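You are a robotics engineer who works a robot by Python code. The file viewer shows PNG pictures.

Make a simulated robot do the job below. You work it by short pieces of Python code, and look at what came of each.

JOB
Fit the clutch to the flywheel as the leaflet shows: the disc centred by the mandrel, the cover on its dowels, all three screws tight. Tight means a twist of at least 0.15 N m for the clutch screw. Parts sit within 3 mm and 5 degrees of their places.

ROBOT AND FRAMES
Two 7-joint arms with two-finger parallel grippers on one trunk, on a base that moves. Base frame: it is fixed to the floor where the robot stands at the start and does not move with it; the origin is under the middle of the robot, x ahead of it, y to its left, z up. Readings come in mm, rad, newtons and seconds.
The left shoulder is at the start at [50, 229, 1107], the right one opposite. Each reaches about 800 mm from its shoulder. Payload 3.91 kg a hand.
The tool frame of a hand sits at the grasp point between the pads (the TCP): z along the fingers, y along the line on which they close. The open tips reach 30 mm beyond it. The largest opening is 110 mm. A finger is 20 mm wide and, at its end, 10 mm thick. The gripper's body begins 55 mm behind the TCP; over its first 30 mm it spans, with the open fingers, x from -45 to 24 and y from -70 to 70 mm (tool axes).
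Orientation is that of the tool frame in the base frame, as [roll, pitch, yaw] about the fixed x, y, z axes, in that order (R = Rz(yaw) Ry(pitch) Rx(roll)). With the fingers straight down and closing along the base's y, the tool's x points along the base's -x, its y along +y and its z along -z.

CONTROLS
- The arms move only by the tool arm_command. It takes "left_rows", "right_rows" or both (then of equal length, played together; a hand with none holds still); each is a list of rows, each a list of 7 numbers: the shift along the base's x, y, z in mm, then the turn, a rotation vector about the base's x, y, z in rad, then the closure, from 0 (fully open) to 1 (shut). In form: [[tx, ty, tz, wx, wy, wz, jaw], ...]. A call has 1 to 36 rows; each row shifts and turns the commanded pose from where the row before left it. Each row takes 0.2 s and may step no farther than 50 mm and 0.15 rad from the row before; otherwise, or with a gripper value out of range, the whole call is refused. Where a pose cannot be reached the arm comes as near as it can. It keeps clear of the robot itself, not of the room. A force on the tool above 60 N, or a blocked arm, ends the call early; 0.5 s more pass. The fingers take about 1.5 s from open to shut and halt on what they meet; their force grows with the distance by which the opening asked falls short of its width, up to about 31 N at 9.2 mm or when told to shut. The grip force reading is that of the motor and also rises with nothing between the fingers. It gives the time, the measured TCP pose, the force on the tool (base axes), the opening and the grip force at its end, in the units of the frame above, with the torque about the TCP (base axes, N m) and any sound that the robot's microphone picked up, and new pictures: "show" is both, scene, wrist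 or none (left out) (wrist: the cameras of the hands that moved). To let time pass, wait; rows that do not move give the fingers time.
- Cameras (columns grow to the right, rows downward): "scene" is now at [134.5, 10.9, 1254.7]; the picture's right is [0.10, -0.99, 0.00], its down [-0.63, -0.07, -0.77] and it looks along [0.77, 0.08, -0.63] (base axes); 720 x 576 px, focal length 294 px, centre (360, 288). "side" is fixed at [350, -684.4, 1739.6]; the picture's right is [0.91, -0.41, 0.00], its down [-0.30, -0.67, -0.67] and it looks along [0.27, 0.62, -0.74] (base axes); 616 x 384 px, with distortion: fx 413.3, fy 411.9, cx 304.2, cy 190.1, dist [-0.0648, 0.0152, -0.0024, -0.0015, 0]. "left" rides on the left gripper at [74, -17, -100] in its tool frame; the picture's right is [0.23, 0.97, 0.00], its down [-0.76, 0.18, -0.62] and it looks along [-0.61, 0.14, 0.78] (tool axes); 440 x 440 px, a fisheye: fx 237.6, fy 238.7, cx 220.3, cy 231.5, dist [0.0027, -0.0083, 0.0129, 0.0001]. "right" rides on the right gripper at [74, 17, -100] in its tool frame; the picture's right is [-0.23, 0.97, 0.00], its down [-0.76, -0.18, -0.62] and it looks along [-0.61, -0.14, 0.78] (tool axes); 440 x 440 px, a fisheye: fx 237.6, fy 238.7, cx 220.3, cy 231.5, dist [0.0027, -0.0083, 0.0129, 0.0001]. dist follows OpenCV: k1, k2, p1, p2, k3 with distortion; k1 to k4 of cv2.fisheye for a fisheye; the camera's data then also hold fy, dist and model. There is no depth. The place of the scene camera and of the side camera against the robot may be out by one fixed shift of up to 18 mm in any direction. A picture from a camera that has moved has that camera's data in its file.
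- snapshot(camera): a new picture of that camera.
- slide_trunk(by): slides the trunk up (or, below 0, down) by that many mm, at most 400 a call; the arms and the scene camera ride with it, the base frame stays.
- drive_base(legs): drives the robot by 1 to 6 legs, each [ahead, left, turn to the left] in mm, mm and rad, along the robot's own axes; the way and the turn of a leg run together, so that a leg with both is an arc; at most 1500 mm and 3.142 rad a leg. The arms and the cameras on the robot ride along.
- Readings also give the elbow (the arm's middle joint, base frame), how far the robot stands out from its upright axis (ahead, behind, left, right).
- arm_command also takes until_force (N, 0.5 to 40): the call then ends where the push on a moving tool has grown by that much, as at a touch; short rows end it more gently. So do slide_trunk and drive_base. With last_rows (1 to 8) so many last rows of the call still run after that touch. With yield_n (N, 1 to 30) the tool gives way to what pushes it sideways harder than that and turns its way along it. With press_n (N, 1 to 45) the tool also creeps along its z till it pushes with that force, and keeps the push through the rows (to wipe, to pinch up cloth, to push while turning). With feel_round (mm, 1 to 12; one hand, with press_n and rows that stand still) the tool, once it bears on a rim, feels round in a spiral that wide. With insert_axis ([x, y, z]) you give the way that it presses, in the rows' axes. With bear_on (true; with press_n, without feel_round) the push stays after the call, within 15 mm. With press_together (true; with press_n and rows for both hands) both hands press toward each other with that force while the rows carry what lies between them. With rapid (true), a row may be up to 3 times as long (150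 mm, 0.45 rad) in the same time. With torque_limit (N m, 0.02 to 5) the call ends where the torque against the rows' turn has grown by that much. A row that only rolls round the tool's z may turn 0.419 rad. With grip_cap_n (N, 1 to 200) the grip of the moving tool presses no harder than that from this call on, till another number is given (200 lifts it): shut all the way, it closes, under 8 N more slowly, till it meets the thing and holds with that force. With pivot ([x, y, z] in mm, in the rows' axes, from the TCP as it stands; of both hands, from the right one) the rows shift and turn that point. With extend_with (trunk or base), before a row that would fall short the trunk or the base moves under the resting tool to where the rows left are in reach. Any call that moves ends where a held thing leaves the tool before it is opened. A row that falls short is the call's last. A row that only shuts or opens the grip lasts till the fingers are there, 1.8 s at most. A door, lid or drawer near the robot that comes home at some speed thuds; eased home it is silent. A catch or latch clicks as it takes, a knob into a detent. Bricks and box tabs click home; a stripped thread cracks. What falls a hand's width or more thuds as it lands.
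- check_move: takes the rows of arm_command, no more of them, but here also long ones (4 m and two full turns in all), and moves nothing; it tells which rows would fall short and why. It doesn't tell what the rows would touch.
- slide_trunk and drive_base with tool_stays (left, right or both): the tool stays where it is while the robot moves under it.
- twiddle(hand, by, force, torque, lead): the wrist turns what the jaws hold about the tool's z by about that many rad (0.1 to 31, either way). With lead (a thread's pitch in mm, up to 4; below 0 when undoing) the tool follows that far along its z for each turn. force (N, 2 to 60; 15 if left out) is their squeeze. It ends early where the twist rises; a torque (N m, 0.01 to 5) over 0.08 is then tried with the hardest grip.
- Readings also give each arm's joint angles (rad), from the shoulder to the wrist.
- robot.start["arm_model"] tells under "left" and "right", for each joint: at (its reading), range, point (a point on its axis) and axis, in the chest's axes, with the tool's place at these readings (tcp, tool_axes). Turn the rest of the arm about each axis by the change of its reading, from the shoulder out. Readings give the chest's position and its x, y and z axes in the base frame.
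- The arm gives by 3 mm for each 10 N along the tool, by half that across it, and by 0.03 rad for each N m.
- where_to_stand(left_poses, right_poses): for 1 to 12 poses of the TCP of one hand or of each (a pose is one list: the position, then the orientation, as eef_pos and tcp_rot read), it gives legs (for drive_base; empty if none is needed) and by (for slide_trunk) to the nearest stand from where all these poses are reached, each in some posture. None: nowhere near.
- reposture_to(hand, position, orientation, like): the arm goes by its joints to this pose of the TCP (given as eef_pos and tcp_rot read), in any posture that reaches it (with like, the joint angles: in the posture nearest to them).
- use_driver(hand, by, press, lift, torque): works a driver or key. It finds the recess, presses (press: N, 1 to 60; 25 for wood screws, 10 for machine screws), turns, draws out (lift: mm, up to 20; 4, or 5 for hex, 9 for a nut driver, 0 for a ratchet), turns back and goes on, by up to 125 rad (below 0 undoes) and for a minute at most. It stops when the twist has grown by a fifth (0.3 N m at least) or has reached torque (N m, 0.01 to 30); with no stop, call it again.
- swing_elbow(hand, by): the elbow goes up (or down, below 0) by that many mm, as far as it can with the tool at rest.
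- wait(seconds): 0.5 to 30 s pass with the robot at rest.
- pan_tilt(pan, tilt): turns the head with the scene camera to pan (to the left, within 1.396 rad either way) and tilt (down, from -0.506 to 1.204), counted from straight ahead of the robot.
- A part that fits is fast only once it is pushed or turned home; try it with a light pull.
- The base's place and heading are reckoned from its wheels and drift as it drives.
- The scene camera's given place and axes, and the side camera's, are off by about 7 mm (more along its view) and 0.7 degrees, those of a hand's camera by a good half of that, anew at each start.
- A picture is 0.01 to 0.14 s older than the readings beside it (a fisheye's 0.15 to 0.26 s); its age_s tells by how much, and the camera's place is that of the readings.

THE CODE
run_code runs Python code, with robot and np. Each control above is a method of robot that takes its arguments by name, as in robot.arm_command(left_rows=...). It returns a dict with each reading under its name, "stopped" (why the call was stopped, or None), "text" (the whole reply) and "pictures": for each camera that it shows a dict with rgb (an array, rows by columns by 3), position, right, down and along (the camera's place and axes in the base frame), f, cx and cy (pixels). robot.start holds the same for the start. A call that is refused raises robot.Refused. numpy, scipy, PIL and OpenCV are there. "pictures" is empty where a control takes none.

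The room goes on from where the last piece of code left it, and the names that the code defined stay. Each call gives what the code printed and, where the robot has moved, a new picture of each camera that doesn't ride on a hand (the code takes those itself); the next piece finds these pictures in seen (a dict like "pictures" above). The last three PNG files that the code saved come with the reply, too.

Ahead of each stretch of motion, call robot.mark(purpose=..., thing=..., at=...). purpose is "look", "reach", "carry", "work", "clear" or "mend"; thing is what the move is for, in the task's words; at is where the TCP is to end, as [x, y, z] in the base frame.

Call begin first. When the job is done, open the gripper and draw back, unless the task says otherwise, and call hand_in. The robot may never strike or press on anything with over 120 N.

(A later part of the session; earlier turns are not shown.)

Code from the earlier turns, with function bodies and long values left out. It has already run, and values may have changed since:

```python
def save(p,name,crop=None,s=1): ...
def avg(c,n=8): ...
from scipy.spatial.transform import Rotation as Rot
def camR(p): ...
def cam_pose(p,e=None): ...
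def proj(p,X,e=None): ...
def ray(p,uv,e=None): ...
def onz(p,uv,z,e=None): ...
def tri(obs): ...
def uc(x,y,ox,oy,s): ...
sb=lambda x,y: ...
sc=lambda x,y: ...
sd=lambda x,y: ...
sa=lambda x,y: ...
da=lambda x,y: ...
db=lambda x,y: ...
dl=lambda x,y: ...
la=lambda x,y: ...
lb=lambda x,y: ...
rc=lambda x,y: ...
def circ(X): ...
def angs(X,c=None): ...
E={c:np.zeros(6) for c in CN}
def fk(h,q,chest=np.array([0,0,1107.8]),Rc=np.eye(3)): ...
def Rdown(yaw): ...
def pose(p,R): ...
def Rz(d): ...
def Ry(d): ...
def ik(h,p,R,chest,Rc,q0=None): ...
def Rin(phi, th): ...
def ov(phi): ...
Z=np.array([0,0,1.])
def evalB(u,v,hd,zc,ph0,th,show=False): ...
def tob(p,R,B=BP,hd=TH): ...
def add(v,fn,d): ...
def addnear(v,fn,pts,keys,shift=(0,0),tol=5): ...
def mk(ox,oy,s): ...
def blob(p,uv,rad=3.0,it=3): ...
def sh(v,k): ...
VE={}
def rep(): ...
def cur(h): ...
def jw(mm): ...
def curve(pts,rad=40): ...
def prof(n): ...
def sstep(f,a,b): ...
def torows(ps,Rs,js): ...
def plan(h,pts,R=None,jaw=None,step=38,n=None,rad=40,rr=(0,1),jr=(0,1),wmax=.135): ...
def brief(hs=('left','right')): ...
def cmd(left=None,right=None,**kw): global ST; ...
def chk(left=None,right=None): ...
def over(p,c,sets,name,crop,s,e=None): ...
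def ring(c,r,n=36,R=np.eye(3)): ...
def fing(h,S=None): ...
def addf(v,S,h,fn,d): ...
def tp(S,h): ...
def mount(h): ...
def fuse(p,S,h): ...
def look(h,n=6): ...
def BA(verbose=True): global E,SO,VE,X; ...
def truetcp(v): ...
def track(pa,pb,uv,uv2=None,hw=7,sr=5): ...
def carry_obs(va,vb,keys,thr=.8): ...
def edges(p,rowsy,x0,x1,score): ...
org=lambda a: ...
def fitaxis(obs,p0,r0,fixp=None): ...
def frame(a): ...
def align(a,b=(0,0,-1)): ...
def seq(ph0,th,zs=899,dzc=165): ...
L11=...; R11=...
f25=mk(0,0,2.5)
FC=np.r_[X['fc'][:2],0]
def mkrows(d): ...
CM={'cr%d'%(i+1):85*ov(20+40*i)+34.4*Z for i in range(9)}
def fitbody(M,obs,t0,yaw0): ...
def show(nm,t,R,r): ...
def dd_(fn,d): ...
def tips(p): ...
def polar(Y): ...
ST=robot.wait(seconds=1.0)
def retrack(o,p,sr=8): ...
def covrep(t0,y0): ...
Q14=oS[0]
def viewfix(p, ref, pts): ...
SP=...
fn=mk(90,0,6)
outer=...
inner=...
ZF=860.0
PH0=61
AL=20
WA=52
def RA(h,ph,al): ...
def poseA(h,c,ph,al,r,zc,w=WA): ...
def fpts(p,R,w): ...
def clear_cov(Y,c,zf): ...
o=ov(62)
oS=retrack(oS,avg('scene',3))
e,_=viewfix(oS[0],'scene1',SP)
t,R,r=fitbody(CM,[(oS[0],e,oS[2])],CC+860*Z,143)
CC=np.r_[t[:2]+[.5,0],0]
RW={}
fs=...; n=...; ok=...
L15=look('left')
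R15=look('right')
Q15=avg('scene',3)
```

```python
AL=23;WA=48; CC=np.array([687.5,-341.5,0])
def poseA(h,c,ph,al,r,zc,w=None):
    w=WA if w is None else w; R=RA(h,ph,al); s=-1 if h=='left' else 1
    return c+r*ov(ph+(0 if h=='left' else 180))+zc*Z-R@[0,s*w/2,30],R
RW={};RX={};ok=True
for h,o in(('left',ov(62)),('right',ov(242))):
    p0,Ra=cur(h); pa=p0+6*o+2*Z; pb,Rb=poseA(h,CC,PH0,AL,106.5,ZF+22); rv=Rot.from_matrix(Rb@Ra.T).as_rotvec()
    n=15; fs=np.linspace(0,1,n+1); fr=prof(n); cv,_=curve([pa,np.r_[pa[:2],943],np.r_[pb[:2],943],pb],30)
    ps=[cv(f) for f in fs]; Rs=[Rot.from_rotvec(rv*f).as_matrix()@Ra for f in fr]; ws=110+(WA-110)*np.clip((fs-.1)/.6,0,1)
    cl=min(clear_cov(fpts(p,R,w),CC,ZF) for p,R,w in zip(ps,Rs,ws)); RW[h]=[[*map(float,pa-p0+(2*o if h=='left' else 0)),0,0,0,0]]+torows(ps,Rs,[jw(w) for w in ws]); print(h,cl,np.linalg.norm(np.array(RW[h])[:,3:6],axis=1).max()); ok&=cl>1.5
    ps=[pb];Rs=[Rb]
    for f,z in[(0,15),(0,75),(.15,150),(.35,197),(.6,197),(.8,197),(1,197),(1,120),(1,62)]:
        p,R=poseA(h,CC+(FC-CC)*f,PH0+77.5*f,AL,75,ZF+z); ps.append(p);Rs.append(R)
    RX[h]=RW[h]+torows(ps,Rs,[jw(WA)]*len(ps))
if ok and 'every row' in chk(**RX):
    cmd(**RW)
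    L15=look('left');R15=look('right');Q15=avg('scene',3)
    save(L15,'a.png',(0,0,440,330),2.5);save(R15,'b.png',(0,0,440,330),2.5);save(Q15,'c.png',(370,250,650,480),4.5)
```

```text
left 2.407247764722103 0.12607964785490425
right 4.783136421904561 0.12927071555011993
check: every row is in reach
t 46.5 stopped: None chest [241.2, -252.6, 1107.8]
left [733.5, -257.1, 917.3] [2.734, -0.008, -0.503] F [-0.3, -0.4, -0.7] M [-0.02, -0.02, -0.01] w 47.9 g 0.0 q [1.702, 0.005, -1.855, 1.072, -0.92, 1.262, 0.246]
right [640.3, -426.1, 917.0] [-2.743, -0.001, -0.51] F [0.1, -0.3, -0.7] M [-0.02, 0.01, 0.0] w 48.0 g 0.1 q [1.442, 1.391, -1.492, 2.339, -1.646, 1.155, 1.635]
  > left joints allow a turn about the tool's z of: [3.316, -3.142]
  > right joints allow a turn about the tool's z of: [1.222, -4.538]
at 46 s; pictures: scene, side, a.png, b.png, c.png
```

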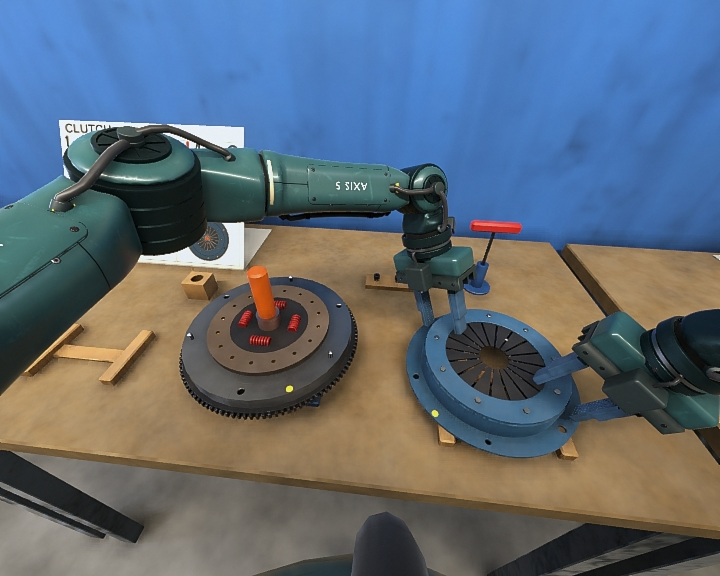

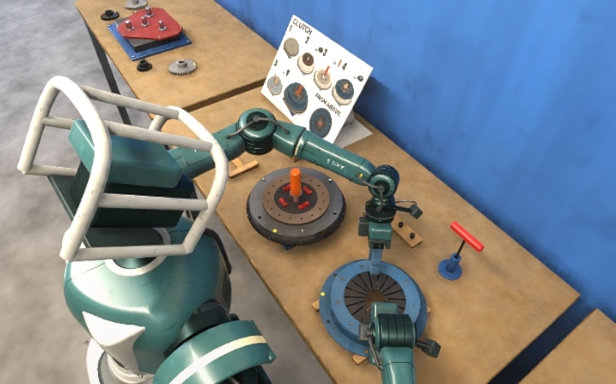

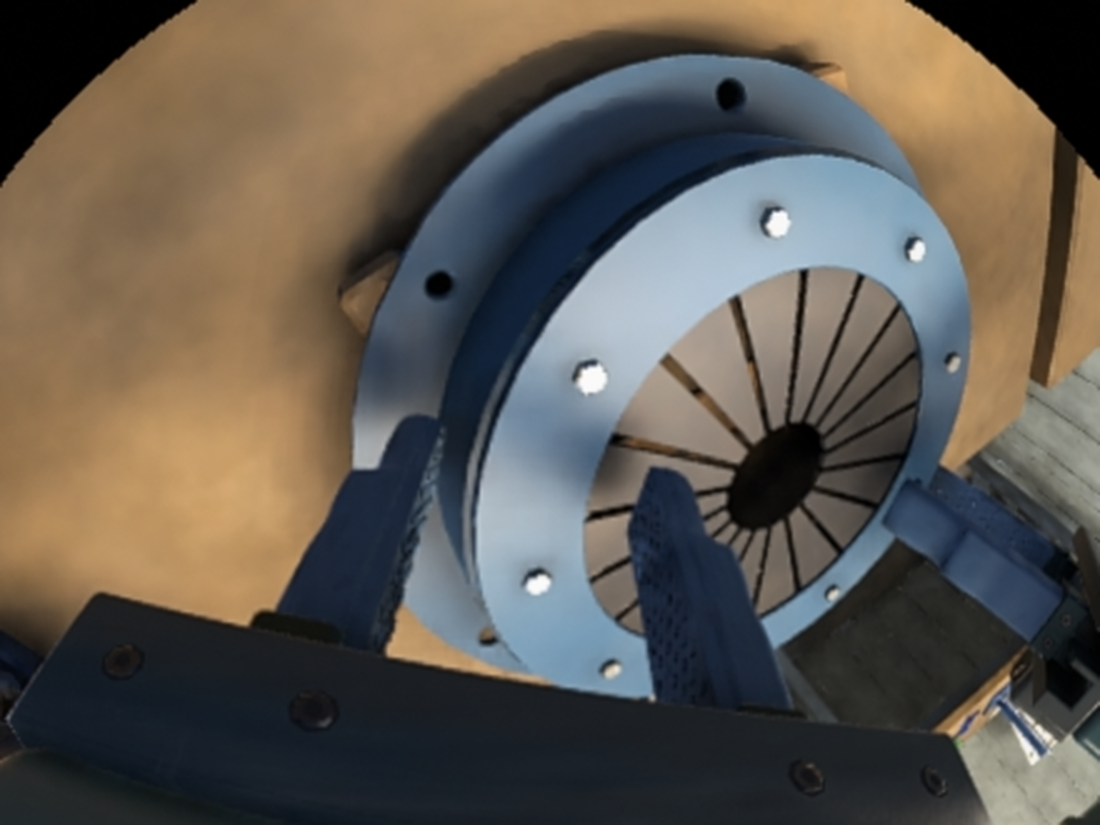

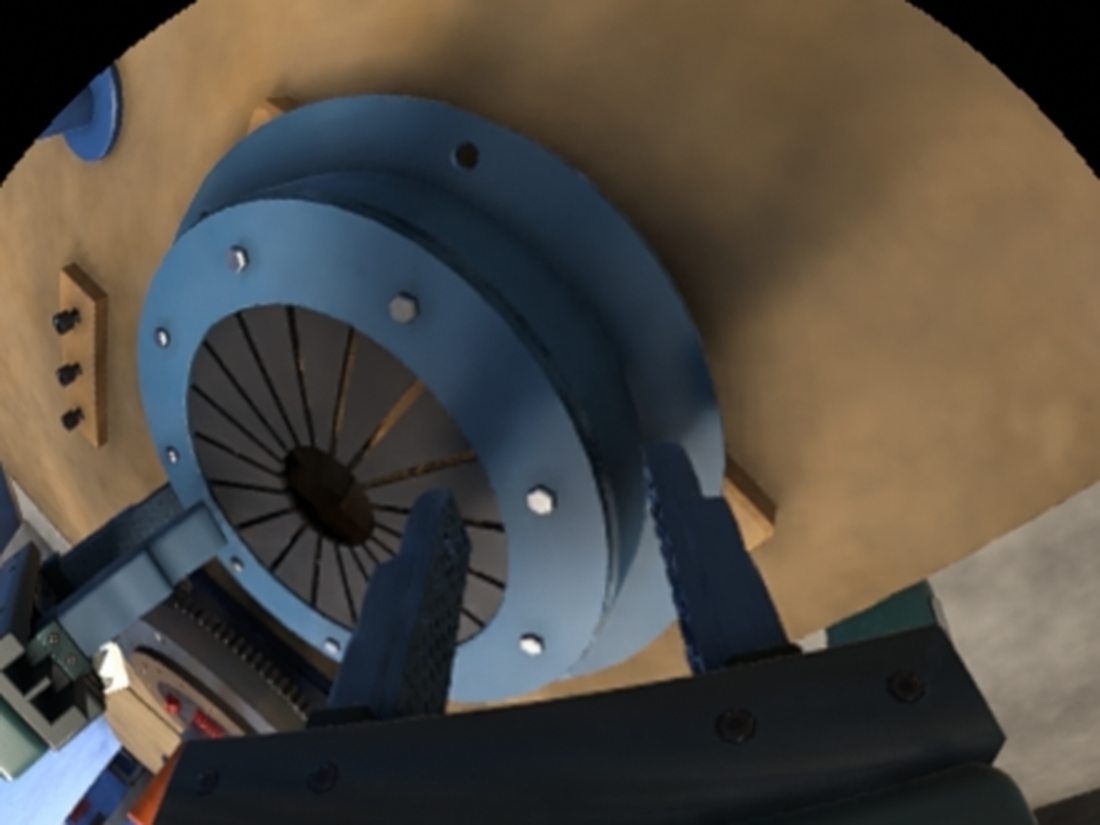

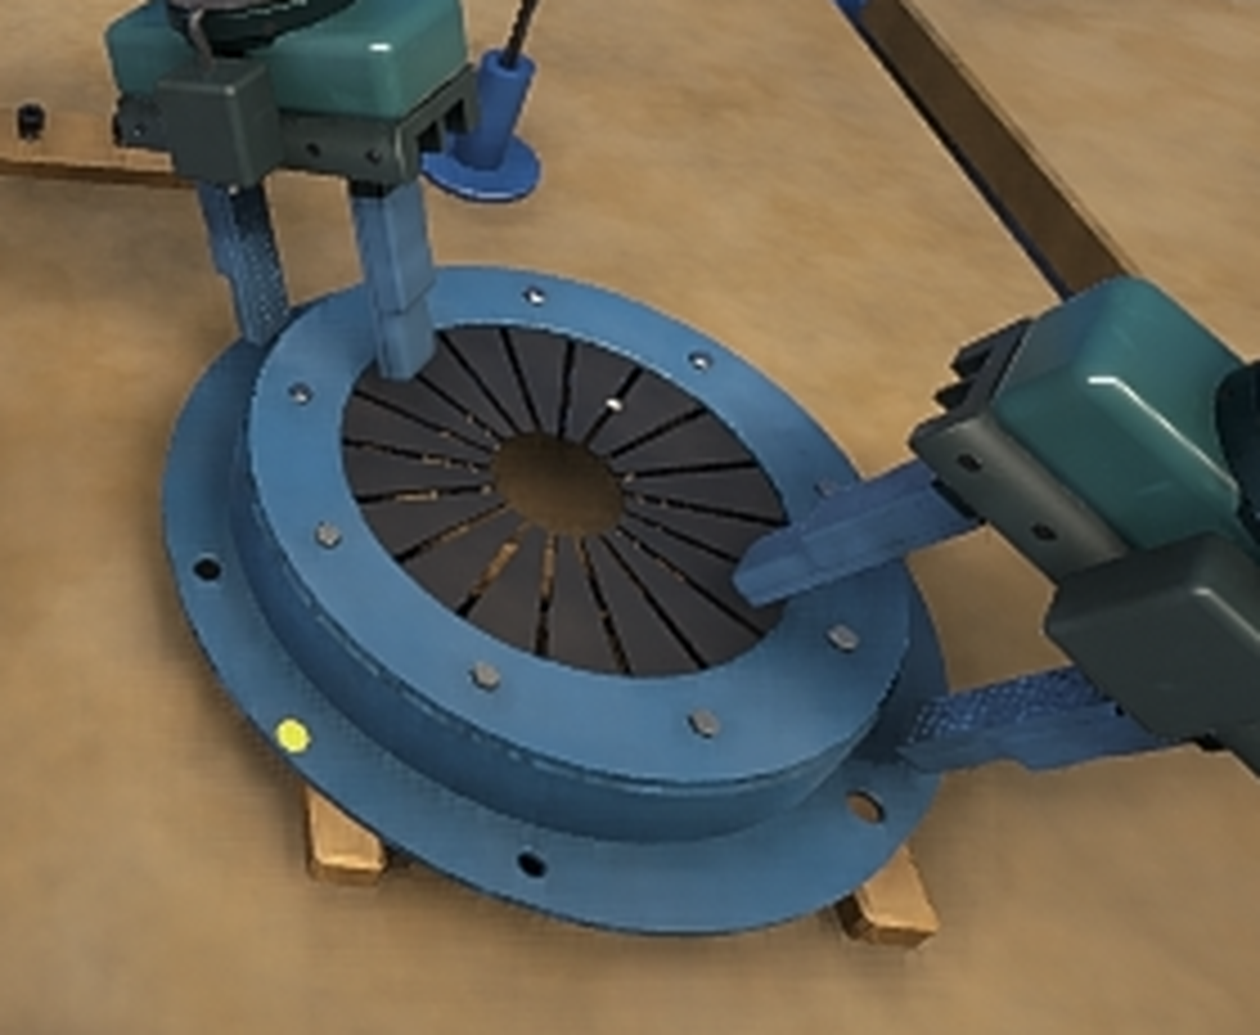

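```python
oL=(L15,E['left'],dd_(f25,{'cr7':(590,377),'cr8':(538,582),'cr9':(611,669),'cr6':(776,222),'cr5':(916,250),'cr4':(954,362),'cr2':(832,594),'cd':(439,285),'cf':(731,95)}))
oR=(R15,E['right'],dd_(f25,{'cr3':(540,501),'cr4':(402,308),'cr5':(237,259),'cr6':(162,338),'cr7':(172,456),'cr2':(531,645),'cr9':(332,647),'ce':(464,156)}))
oS=retrack(oS,Q15)
def covrep(t0,y0):
    out={}
    for nm,o in(('left',oL),('right',oR),('S',oS)):
        if len(o[2])<4: continue
        t,R,r=fitbody(CM,[o],t0,y0); show(nm+str(len(o[2])),t,R,r); out[nm]=(t,R)
        if nm!='S':
            tp_=tips(o[0]); mid=np.array([tp_[:2].mean(0),tp_[2:].mean(0)]); mid=mid if nm=='left' else mid[::-1]
            print('   outer,inner',polar((mid-t)@R).ravel()); out[nm]=(t,R,mid[0])
    return out
cv_=covrep(CC+860*Z,143)
D={}
for h,a in(('left',PH0),('right',PH0+180)):
    t,R,m=cv_[h]; D[h]=t+102.5*ov(a)+13*Z-m; print(h,D[h])
JA=jw(WA); still=[[0,0,0,0,0,0,JA]]
if max(np.linalg.norm(d) for d in D.values())<14:
    robot.mark(purpose='mend',thing='clutch cover',at=list(map(float,cur('right')[0]+D['right'])))
    RW={h:[[float(d[0]*a),float(d[1]*a),float(d[2]*b),0,0,0,JA] for a,b in((.2,.5),(.45,.4),(.35,.1))] for h,d in D.items()}
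    cmd(**RW)
    cmd(left=still*7,right=still*7,press_n=32,press_together=True)
    def refit(o,p,t,R,sr=9,keys=None):
        d={}
        for k,uv in o[2].items():
            g=proj(p,t+R@CM[k],o[1])[0]
            u,s=track(o[0],p,uv,g,sr=sr,hw=9 if p.get('model')=='fisheye' else 5)
            if s>.75: d[k]=u
        return (p,o[1],d)
    oL=refit(oL,look('left'),*cv_['left'][:2]);oR=refit(oR,look('right'),*cv_['right'][:2]);oS=retrack(oS,avg('scene',3))
    cv_=covrep(CC+860*Z,143)
    save(oL[0],'a.png',(0,0,440,330),2.5);save(oR[0],'b.png',(0,0,440,330),2.5)
```

```text
left9 [ 687.37 -341.55  859.57] yaw 142.62 normal(deg) [ 0.11 -0.02] rms 0.29
   outer,inner [106.7  -81.    20.76  60.86 -80.43  40.47]
right8 [ 686.26 -340.67  859.39] yaw 142.82 normal(deg) [0.88 0.25] rms 0.2
   outer,inner [108.69  98.66  19.18  62.83  98.91  39.11]
S7 [ 685.59 -341.45  862.42] yaw 142.81 normal(deg) [0.22 0.08] rms 0.27
left [-1.07 -4.21 -7.69]
right [ 1.89  5.77 -7.4 ]
t 47.6 stopped: None chest [241.2, -252.7, 1107.8]
left [732.7, -259.8, 910.3] [2.737, -0.008, -0.507] F [0.2, 0.8, 0.2] M [-0.03, -0.05, -0.03] w 47.9 g 0.0 q [1.688, -0.002, -1.861, 1.072, -0.927, 1.246, 0.248]
right [642.6, -421.0, 910.8] [-2.743, -0.003, -0.508] F [-0.2, 0.0, -0.8] M [0.0, -0.04, 0.02] w 48.0 g 0.0 q [1.426, 1.365, -1.501, 2.332, -1.676, 1.143, 1.655]
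  > left joints allow a turn about the tool's z of: [3.316, -3.142]
  > right joints allow a turn about the tool's z of: [1.222, -4.538]
t 49.4 stopped: None chest [241.2, -252.3, 1107.1]
left [729.0, -265.4, 911.6] [2.784, -0.007, -0.501] F [11.6, 25.5, 0.3] M [0.99, -0.45, -0.22] w 52.2 g 13.6 q [1.707, -0.023, -1.874, 1.082, -0.953, 1.244, 0.286]
right [646.9, -416.5, 911.9] [-2.81, -0.001, -0.529] F [-16.5, -32.5, 4.8] M [-1.3, 0.66, -0.35] w 53.0 g 17.2 q [1.442, 1.293, -1.496, 2.3, -1.677, 1.229, 1.717]
  > left_mean force: [8.45, 17.35, -0.26]
  > right_mean force: [-12.57, -23.96, 5.19]
  > left joints allow a turn about the tool's z of: [3.316, -3.142]
  > right joints allow a turn about the tool's z of: [1.222, -4.712]
left8 [ 688.01 -341.45  861.6 ] yaw 143.08 normal(deg) [ 0.29 -0.1 ] rms 0.37
   outer,inner [101.5  -81.23  12.72  50.74 -80.35  31.68]
right8 [ 688.35 -341.36  861.61] yaw 142.85 normal(deg) [0.46 0.06] rms 2.05
   outer,inner [101.61  97.97  12.6   49.73  98.95  30.83]
S6 [ 685.56 -341.    862.71] yaw 142.87 normal(deg) [0.13 0.2 ] rms 0.24
at 49 s; pictures: scene, side, a.png, b.png
```

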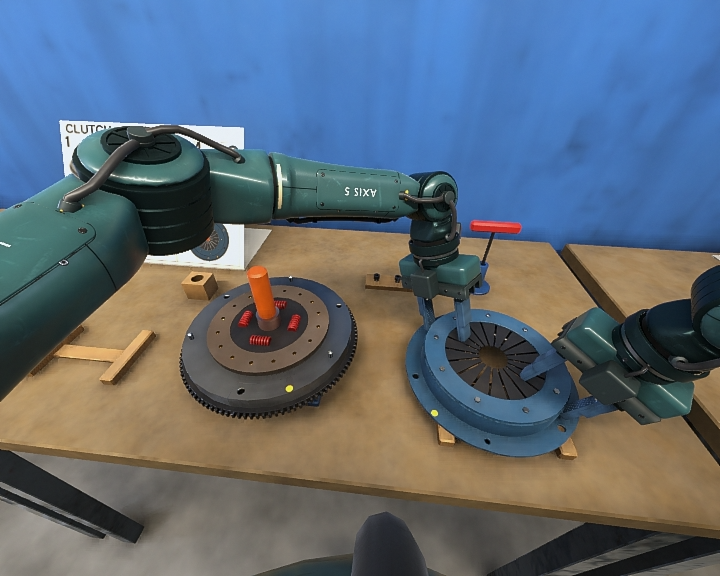

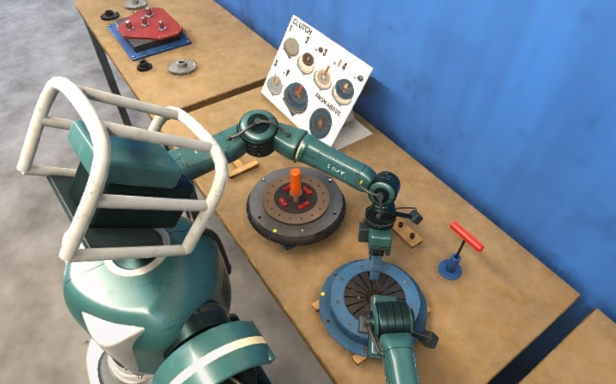

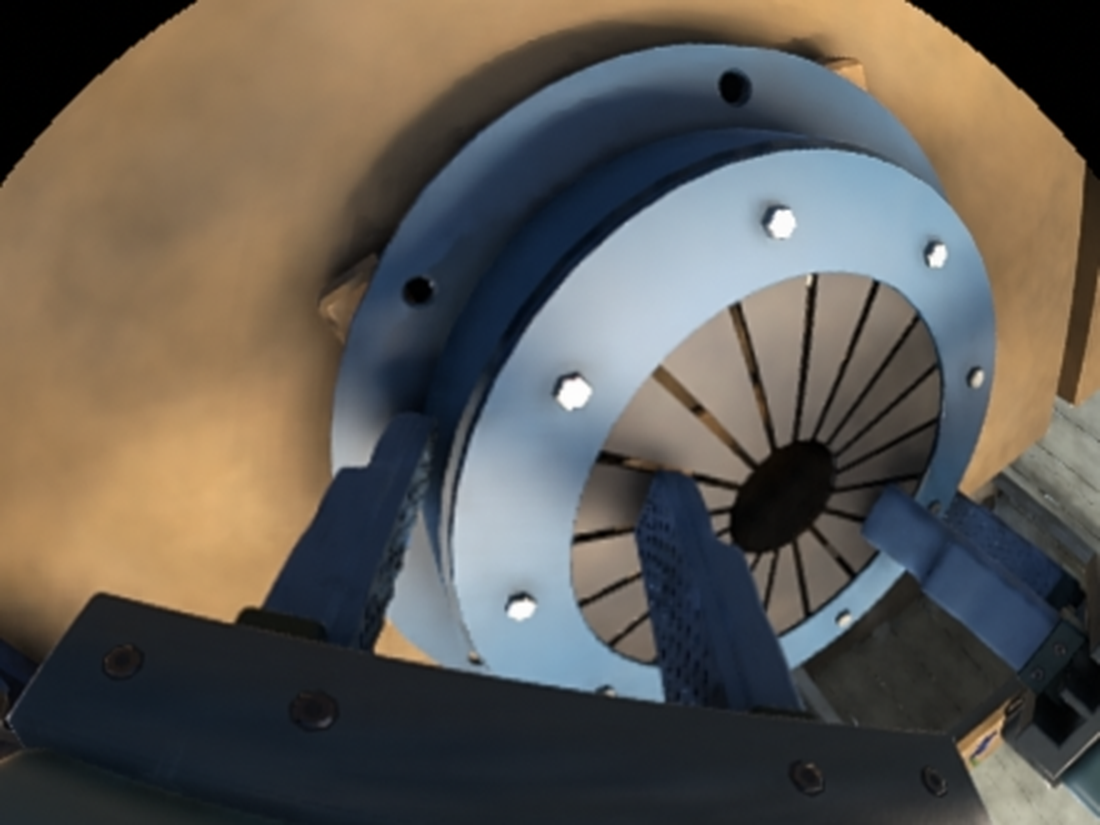

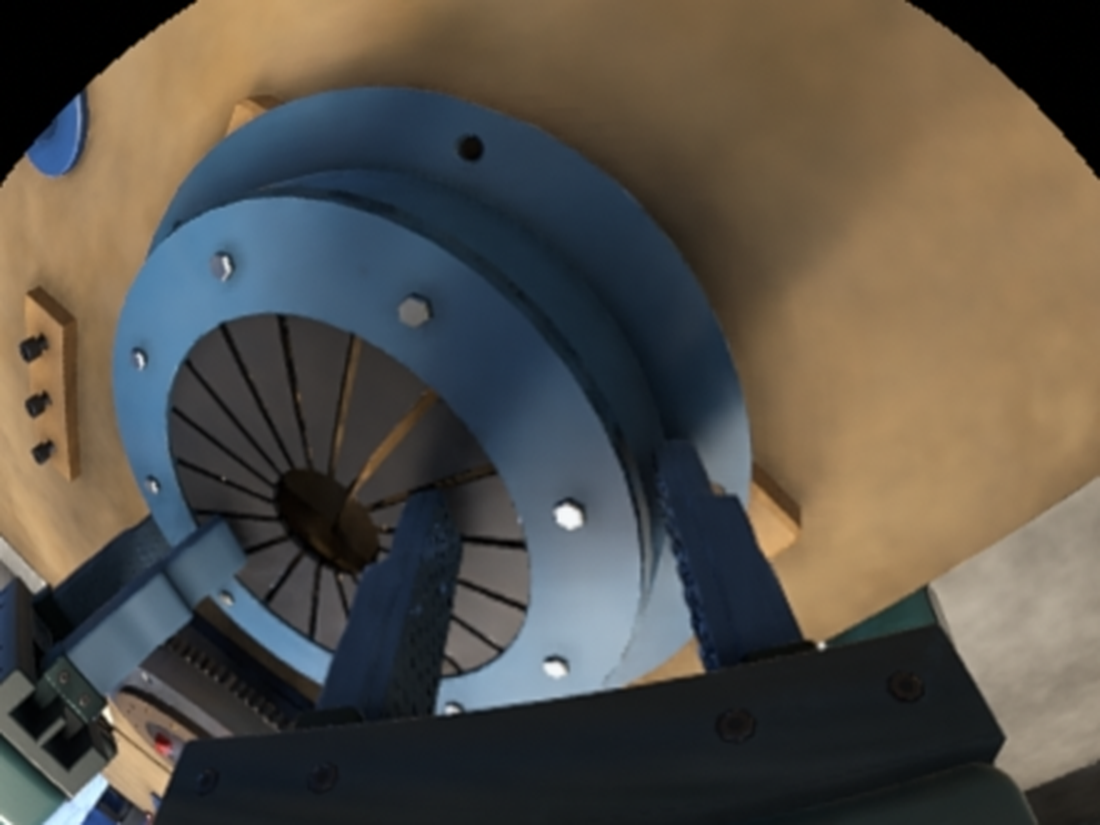

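```python
oR[2].pop('cr9',None)
robot.mark(purpose='carry',thing='clutch cover',at=[647,-416,925])
rows=still*2+[[0,0,z,0,0,0,JA] for z in(1,2,3,3.5,3.5,3.5,2.5,1)]
cmd(left=rows,right=rows,press_n=43,press_together=True)
oL=retrack(oL,look('left'),14);oR=retrack(oR,look('right'),14);oS=retrack(oS,avg('scene',3),12)
cv_=covrep(CC+865*Z,143)
save(oL[0],'a.png',(0,0,440,330),2.5);save(oR[0],'b.png',(0,0,440,330),2.5);save(oS[0],'c.png',(370,250,650,480),4.5)
```

```text
t 51.8 stopped: None chest [243.2, -251.9, 1107.2]
left [729.5, -263.9, 925.0] [2.809, -0.002, -0.502] F [16.4, 38.8, -12.7] M [1.23, -0.63, -0.36] w 55.0 g 21.6 q [1.74, -0.023, -1.869, 1.094, -0.956, 1.267, 0.314]
right [650.6, -410.3, 921.3] [-2.821, 0.009, -0.521] F [-16.3, -38.0, -12.5] M [-1.22, 0.63, -0.21] w 55.1 g 21.7 q [1.464, 1.267, -1.47, 2.283, -1.634, 1.271, 1.716]
  > left joints allow a turn about the tool's z of: [3.316, -3.142]
  > right joints allow a turn about the tool's z of: [1.222, -4.712]
left6 [ 688.55 -337.62  866.  ] yaw 145.48 normal(deg) [0.72 1.  ] rms 0.43
   outer,inner [100.73 -84.47  23.29  46.48 -84.59  40.77]
right7 [ 688.34 -335.86  863.61] yaw 145.71 normal(deg) [1.09 1.17] rms 0.23
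   outer,inner [101.12  96.48  17.3   47.55  98.8   36.85]
S4 [ 685.85 -337.32  867.49] yaw 145.42 normal(deg) [0.96 1.82] rms 0.2
at 57 s; pictures: scene, side, a.png, b.png, c.png
```

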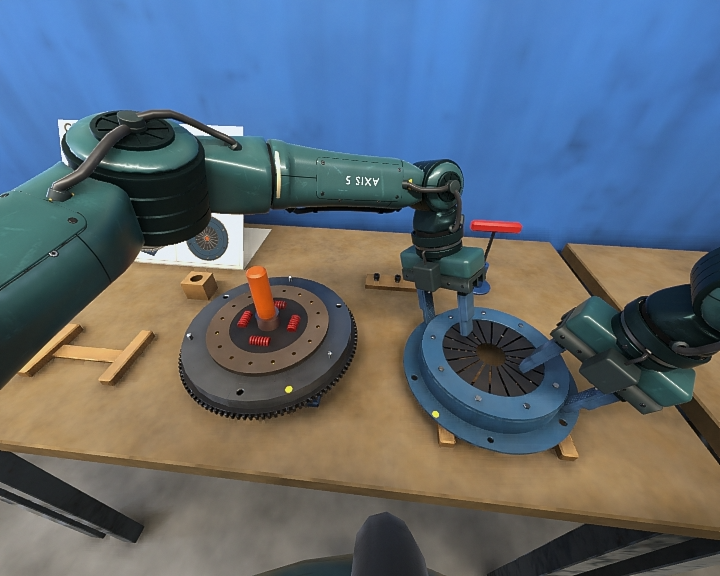

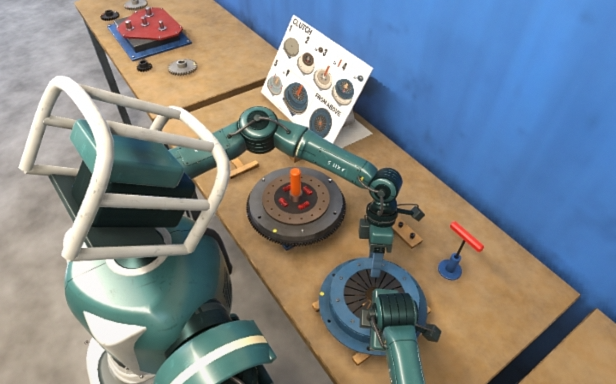

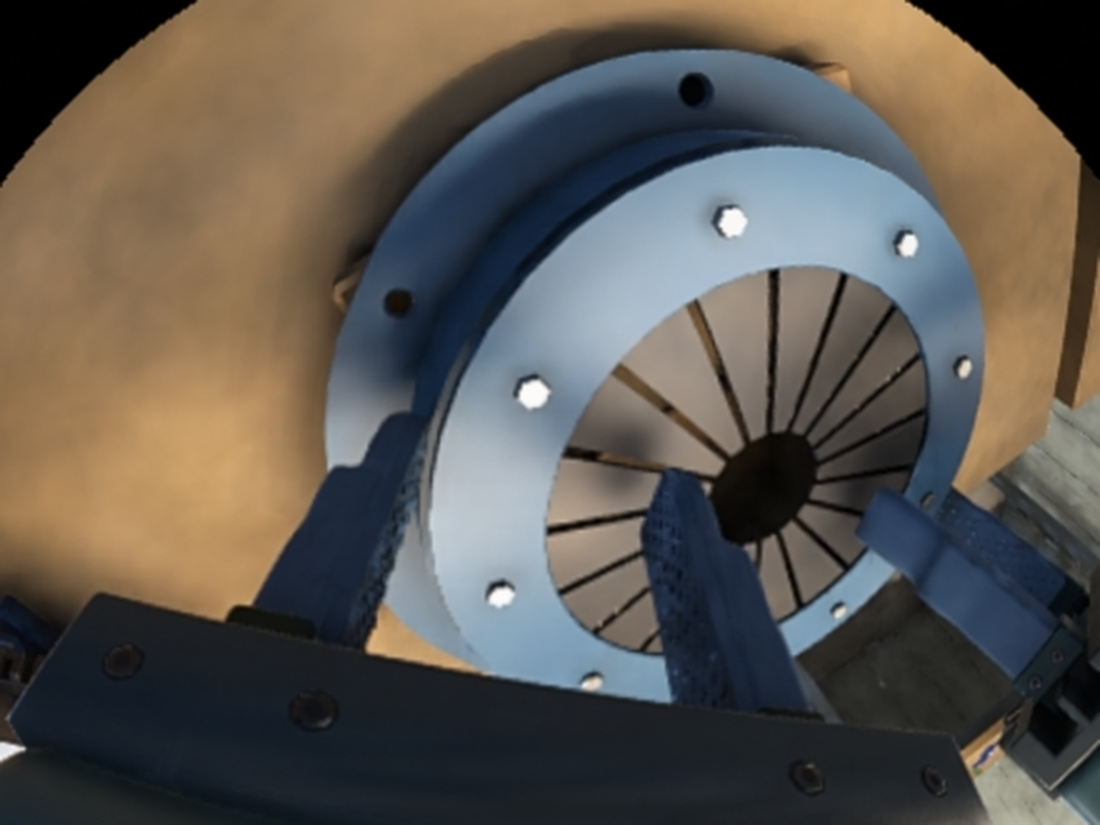

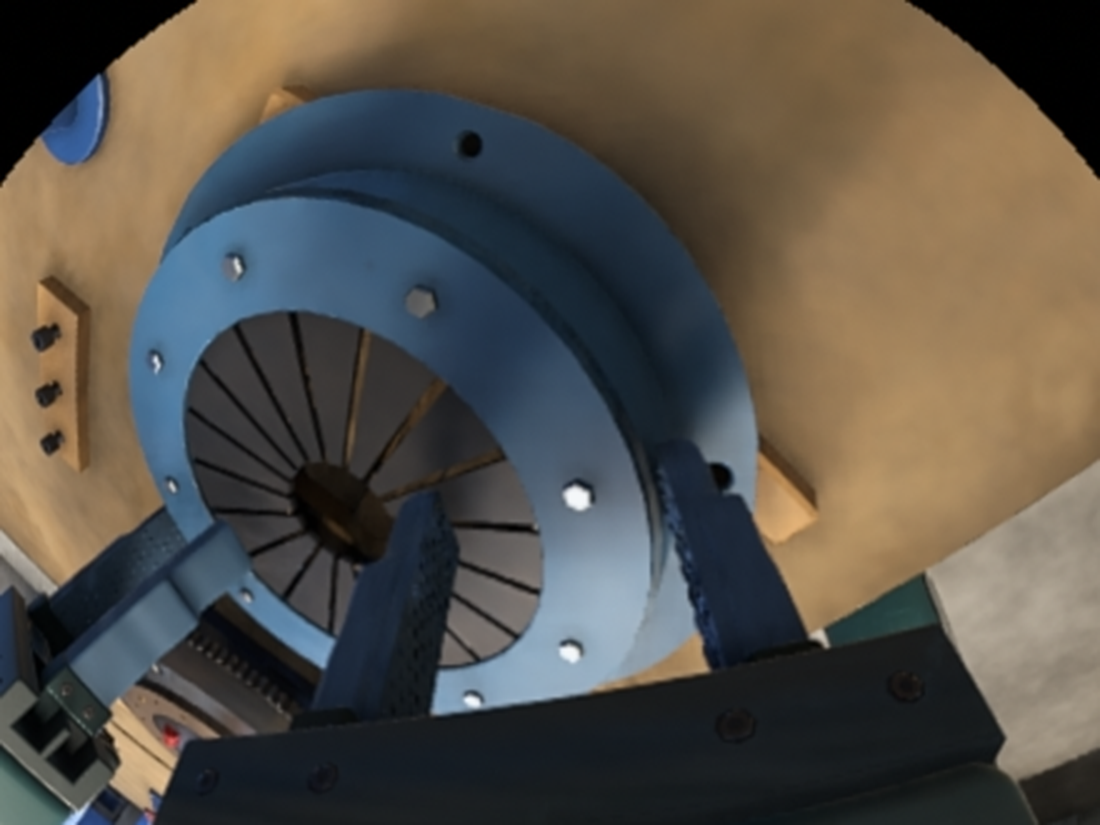

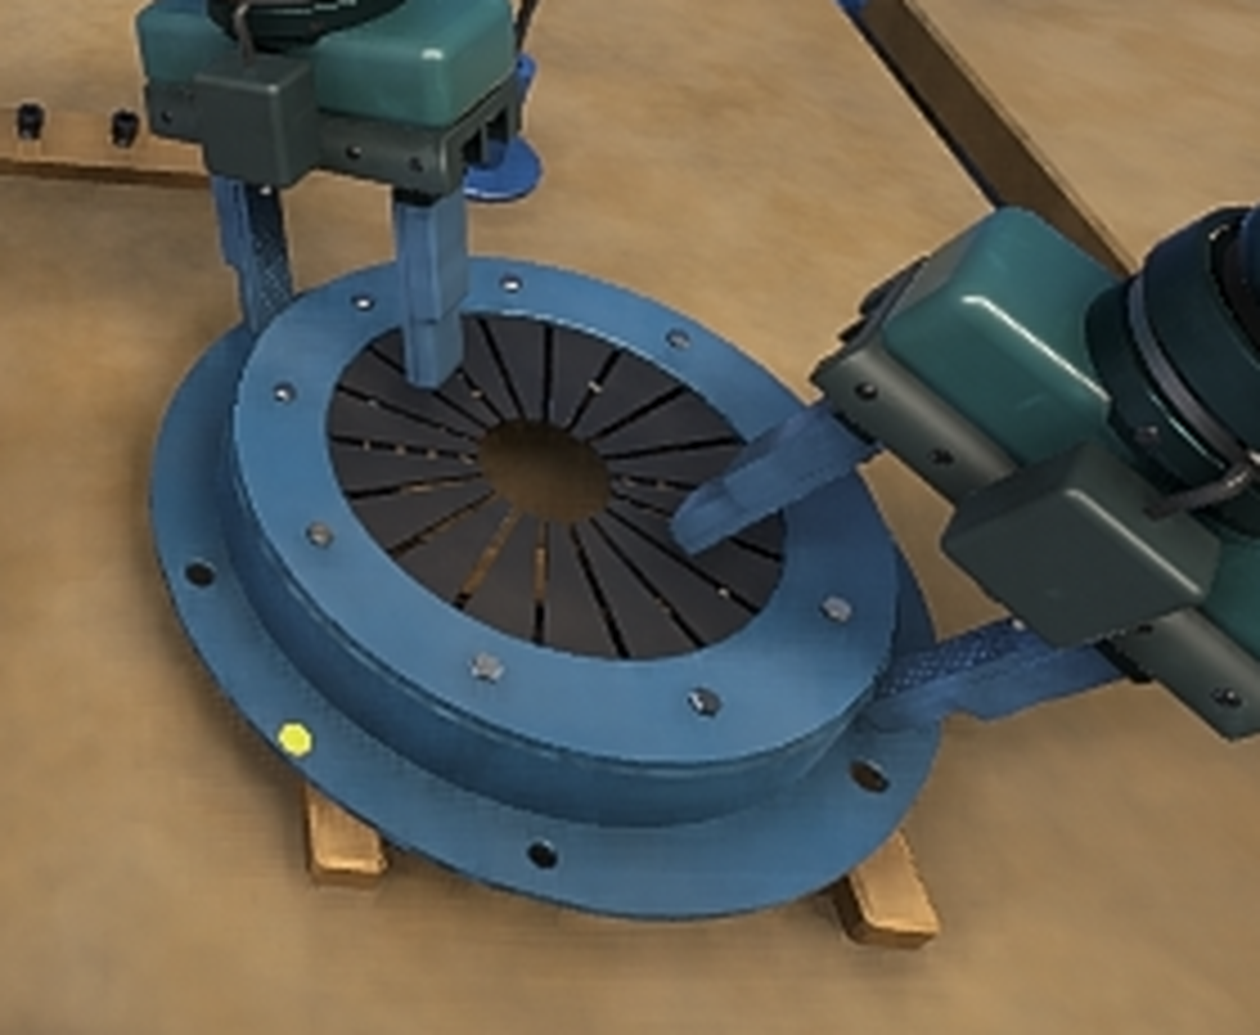

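```python
oL=(oL[0],E['left'],dd_(f25,{'cr7':(533,392),'cr8':(501,594),'cr9':(593,682),'cr6':(731,221),'cr5':(907,243),'cr4':(964,368),'cr2':(839,610),'cd':(398,302),'cf':(696,90)}))
oR=(oR[0],E['right'],dd_(f25,{'cr3':(578,496),'cr4':(421,302),'cr5':(233,267),'cr6':(155,361),'cr7':(171,486),'cr2':(570,651),'cr1':(473,699),'ce':(467,144)}))
oS=(oS[0],E['scene'],dd_(mk(370,250,4.5),{'cy':(295,739),'ca':(200,574),'cb':(543,854),'cc':(869,776),'cr1':(487,667),'cr2':(704,701),'cr3':(837,607),'cr5':(679,339),'cr6':(511,283),'cr7':(362,301),'cr8':(284,393),'cr9':(319,534)}))
cv_=covrep(CC+865*Z,143)
oL=retrack(oL,look('left',1),12);oR=retrack(oR,look('right',1),12);oS=retrack(oS,avg('scene',1),8)
cv_=covrep(CC+865*Z,143)
print(ring(cv_['S'][0],125,12,cv_['S'][1])[:,2])
save(oL[0],'a.png',(0,0,440,330),2.5);save(oR[0],'b.png',(0,0,440,330),2.5);save(oS[0],'c.png',(370,250,650,480),4.5)
```

```text
left9 [ 688.43 -337.55  865.66] yaw 145.42 normal(deg) [0.61 0.93] rms 0.28
   outer,inner [100.76 -84.51  23.45  46.54 -84.75  41.02]
right8 [ 688.59 -335.84  863.39] yaw 145.57 normal(deg) [0.81 1.26] rms 0.27
   outer,inner [101.25  96.56  17.59  47.66  98.91  37.09]
S12 [ 688.71 -337.71  863.44] yaw 145.54 normal(deg) [0.83 1.39] rms 0.19
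left9 [ 688.37 -337.49  865.52] yaw 145.36 normal(deg) [0.62 0.86] rms 0.3
   outer,inner [100.76 -84.48  23.45  46.56 -84.76  41.08]
right8 [ 688.52 -335.84  863.43] yaw 145.6 normal(deg) [0.82 1.25] rms 0.29
   outer,inner [101.21  96.56  17.55  47.62  98.95  37.05]
S12 [ 688.91 -337.73  863.45] yaw 145.53 normal(deg) [0.65 1.42] rms 0.24
[862.85 864.62 866.06 866.81 866.66 865.64 864.04 862.28 860.83 860.09 860.24 861.25]
at 59 s; pictures: a.png, b.png, c.png
```

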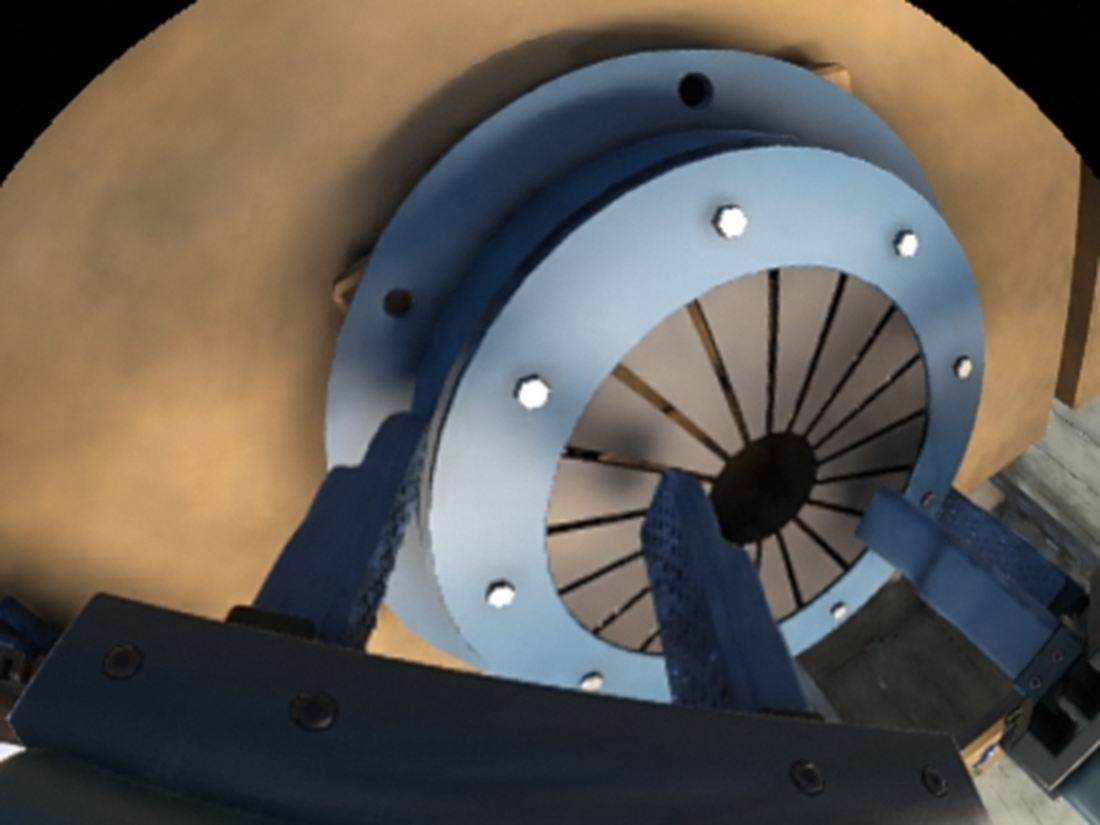

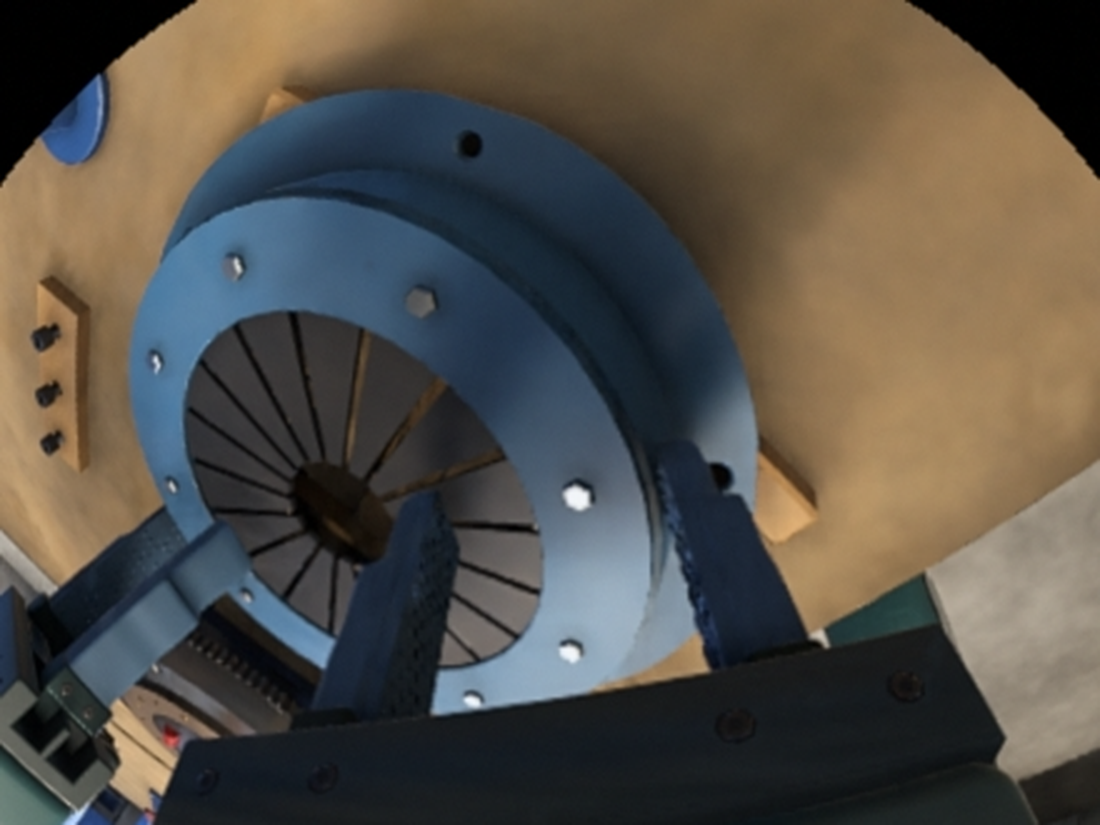

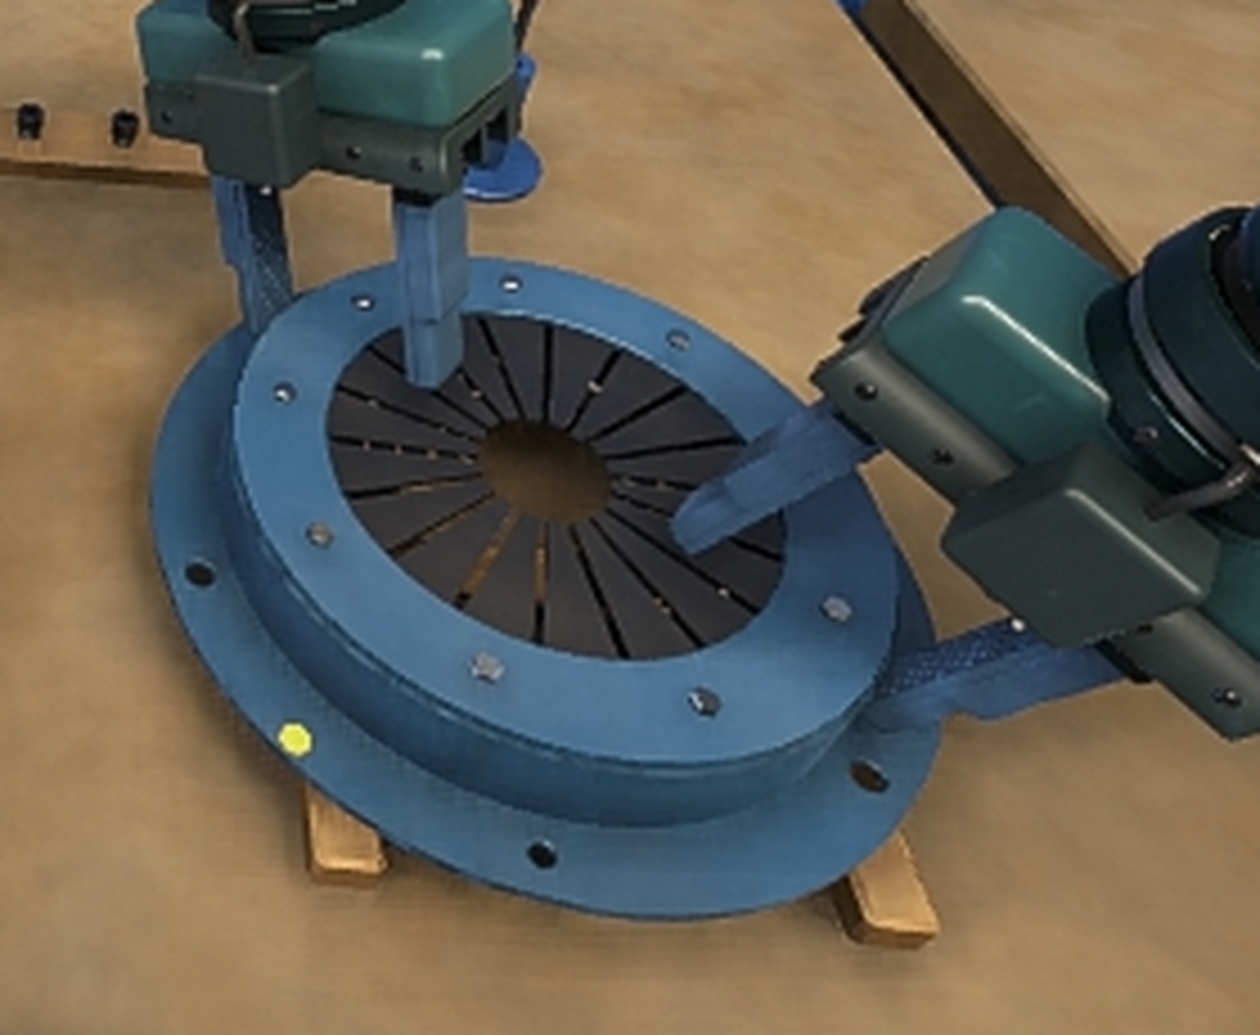

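```python
o=ov(PH0)
robot.mark(purpose='mend',thing='clutch cover',at=[641,-421,921])
def rw(o,L_): return [[*map(float,a*o+b*Z),0,0,0,JA] for a,b in L_]
cmd(left=rw(o,((0,-1),(0,-2),(0,-2),(2,-1),(5,0),(8,0),(8,0),(4,0))),right=rw(-o,((0,-2),(0,-4),(0,-4),(2,-3),(5,0),(8,0),(8,0),(4,0))))
oL=retrack(oL,look('left',3),20);oR=retrack(oR,look('right',3),20);oS=retrack(oS,avg('scene',2),8)
cv_=covrep(CC+865*Z,143)
# stand corners
eL=E['left']+VE['left11']; eR=E['right']+VE['right11']; eS=E['scene']+VE['scene1']
fn=mk(400,390,6)
e,_=viewfix(Q14,'scene1',SP)
for nm,q,qb in(('near-left bar, left',(235,299),(238,333)),('near-left bar,right',(335,305),(320,340)),('near-right bar, right',(1070,392),(1037,424)),('near-right left',(985,385),(962,415))):
    t_=onz(Q14,fn(*q),857,e)[0]; c_,d_=ray(Q14,fn(*qb),e); s_=((t_-c_)[:2]@d_[0,:2])/(d_[0,:2]@d_[0,:2]); print(nm,t_,polar((t_-CC)[None])[0,:2],'bottom',(c_+s_*d_[0]))
print('far-left',onz(L11,[f25(393,565),f25(368,515),f25(436,547)],857,eL))
print('near-right',onz(R11,[f25(491,609),f25(452,572),f25(522,575)],857,eR))
print('table',X['lf2'],X['lf3'])
save(oL[0],'a.png',(0,0,440,330),2.5);save(oR[0],'b.png',(0,0,440,330),2.5)
```

```text
t 61.6 stopped: None chest [242.2, -251.0, 1107.7]
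left [732.3, -260.1, 923.5] [2.738, -0.007, -0.508] F [1.0, 2.4, -0.7] M [0.05, -0.04, -0.01] w 48.8 g 1.2 q [1.705, -0.002, -1.843, 1.066, -0.925, 1.276, 0.253]
right [642.8, -420.1, 918.1] [-2.742, -0.002, -0.505] F [0.4, -0.2, 0.5] M [-0.01, -0.01, 0.01] w 48.5 g 0.1 q [1.419, 1.365, -1.466, 2.33, -1.655, 1.161, 1.648]
  > left joints allow a turn about the tool's z of: [3.316, -3.142]
  > right joints allow a turn about the tool's z of: [1.222, -4.538]
left9 [ 688.3  -338.04  861.58] yaw 144.99 normal(deg) [ 0.13 -0.47] rms 3.84
   outer,inner [100.62 -84.39  23.91  54.02 -84.34  44.15]
right8 [ 686.9  -338.86  860.73] yaw 145.71 normal(deg) [0.34 0.21] rms 4.93
   outer,inner [104.15  95.65  19.03  57.77  95.77  39.  ]
S7 [ 688.16 -339.61  859.71] yaw 145.04 normal(deg) [0.07 1.08] rms 0.24
near-left bar, left [ 561.07 -278.08  857.  ] [141.44 153.36] bottom [ 560.14 -281.04  844.58]
near-left bar,right [ 565.79 -298.46  857.  ] [129.09 160.52] bottom [ 565.64 -298.85  840.47]
near-right bar, right [ 590.65 -443.74  857.  ] [ 140.83 -133.45] bottom [ 590.3  -444.08  841.78]
near-right left [ 587.2  -427.25  857.  ] [ 131.96 -139.47] bottom [ 586.47 -428.01  844.21]
far-left [[ 775.49 -242.06  857.  ]
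 [ 778.19 -258.58  857.  ]
 [ 761.37 -243.34  857.  ]]
near-right [[ 592.28 -446.04  857.  ]
 [ 589.98 -428.76  857.  ]
 [ 607.38 -443.88  857.  ]]
table [825.55 177.77 841.8 ] [751.05 594.3  841.86]
at 62 s; pictures: scene, side, a.png, b.png
```

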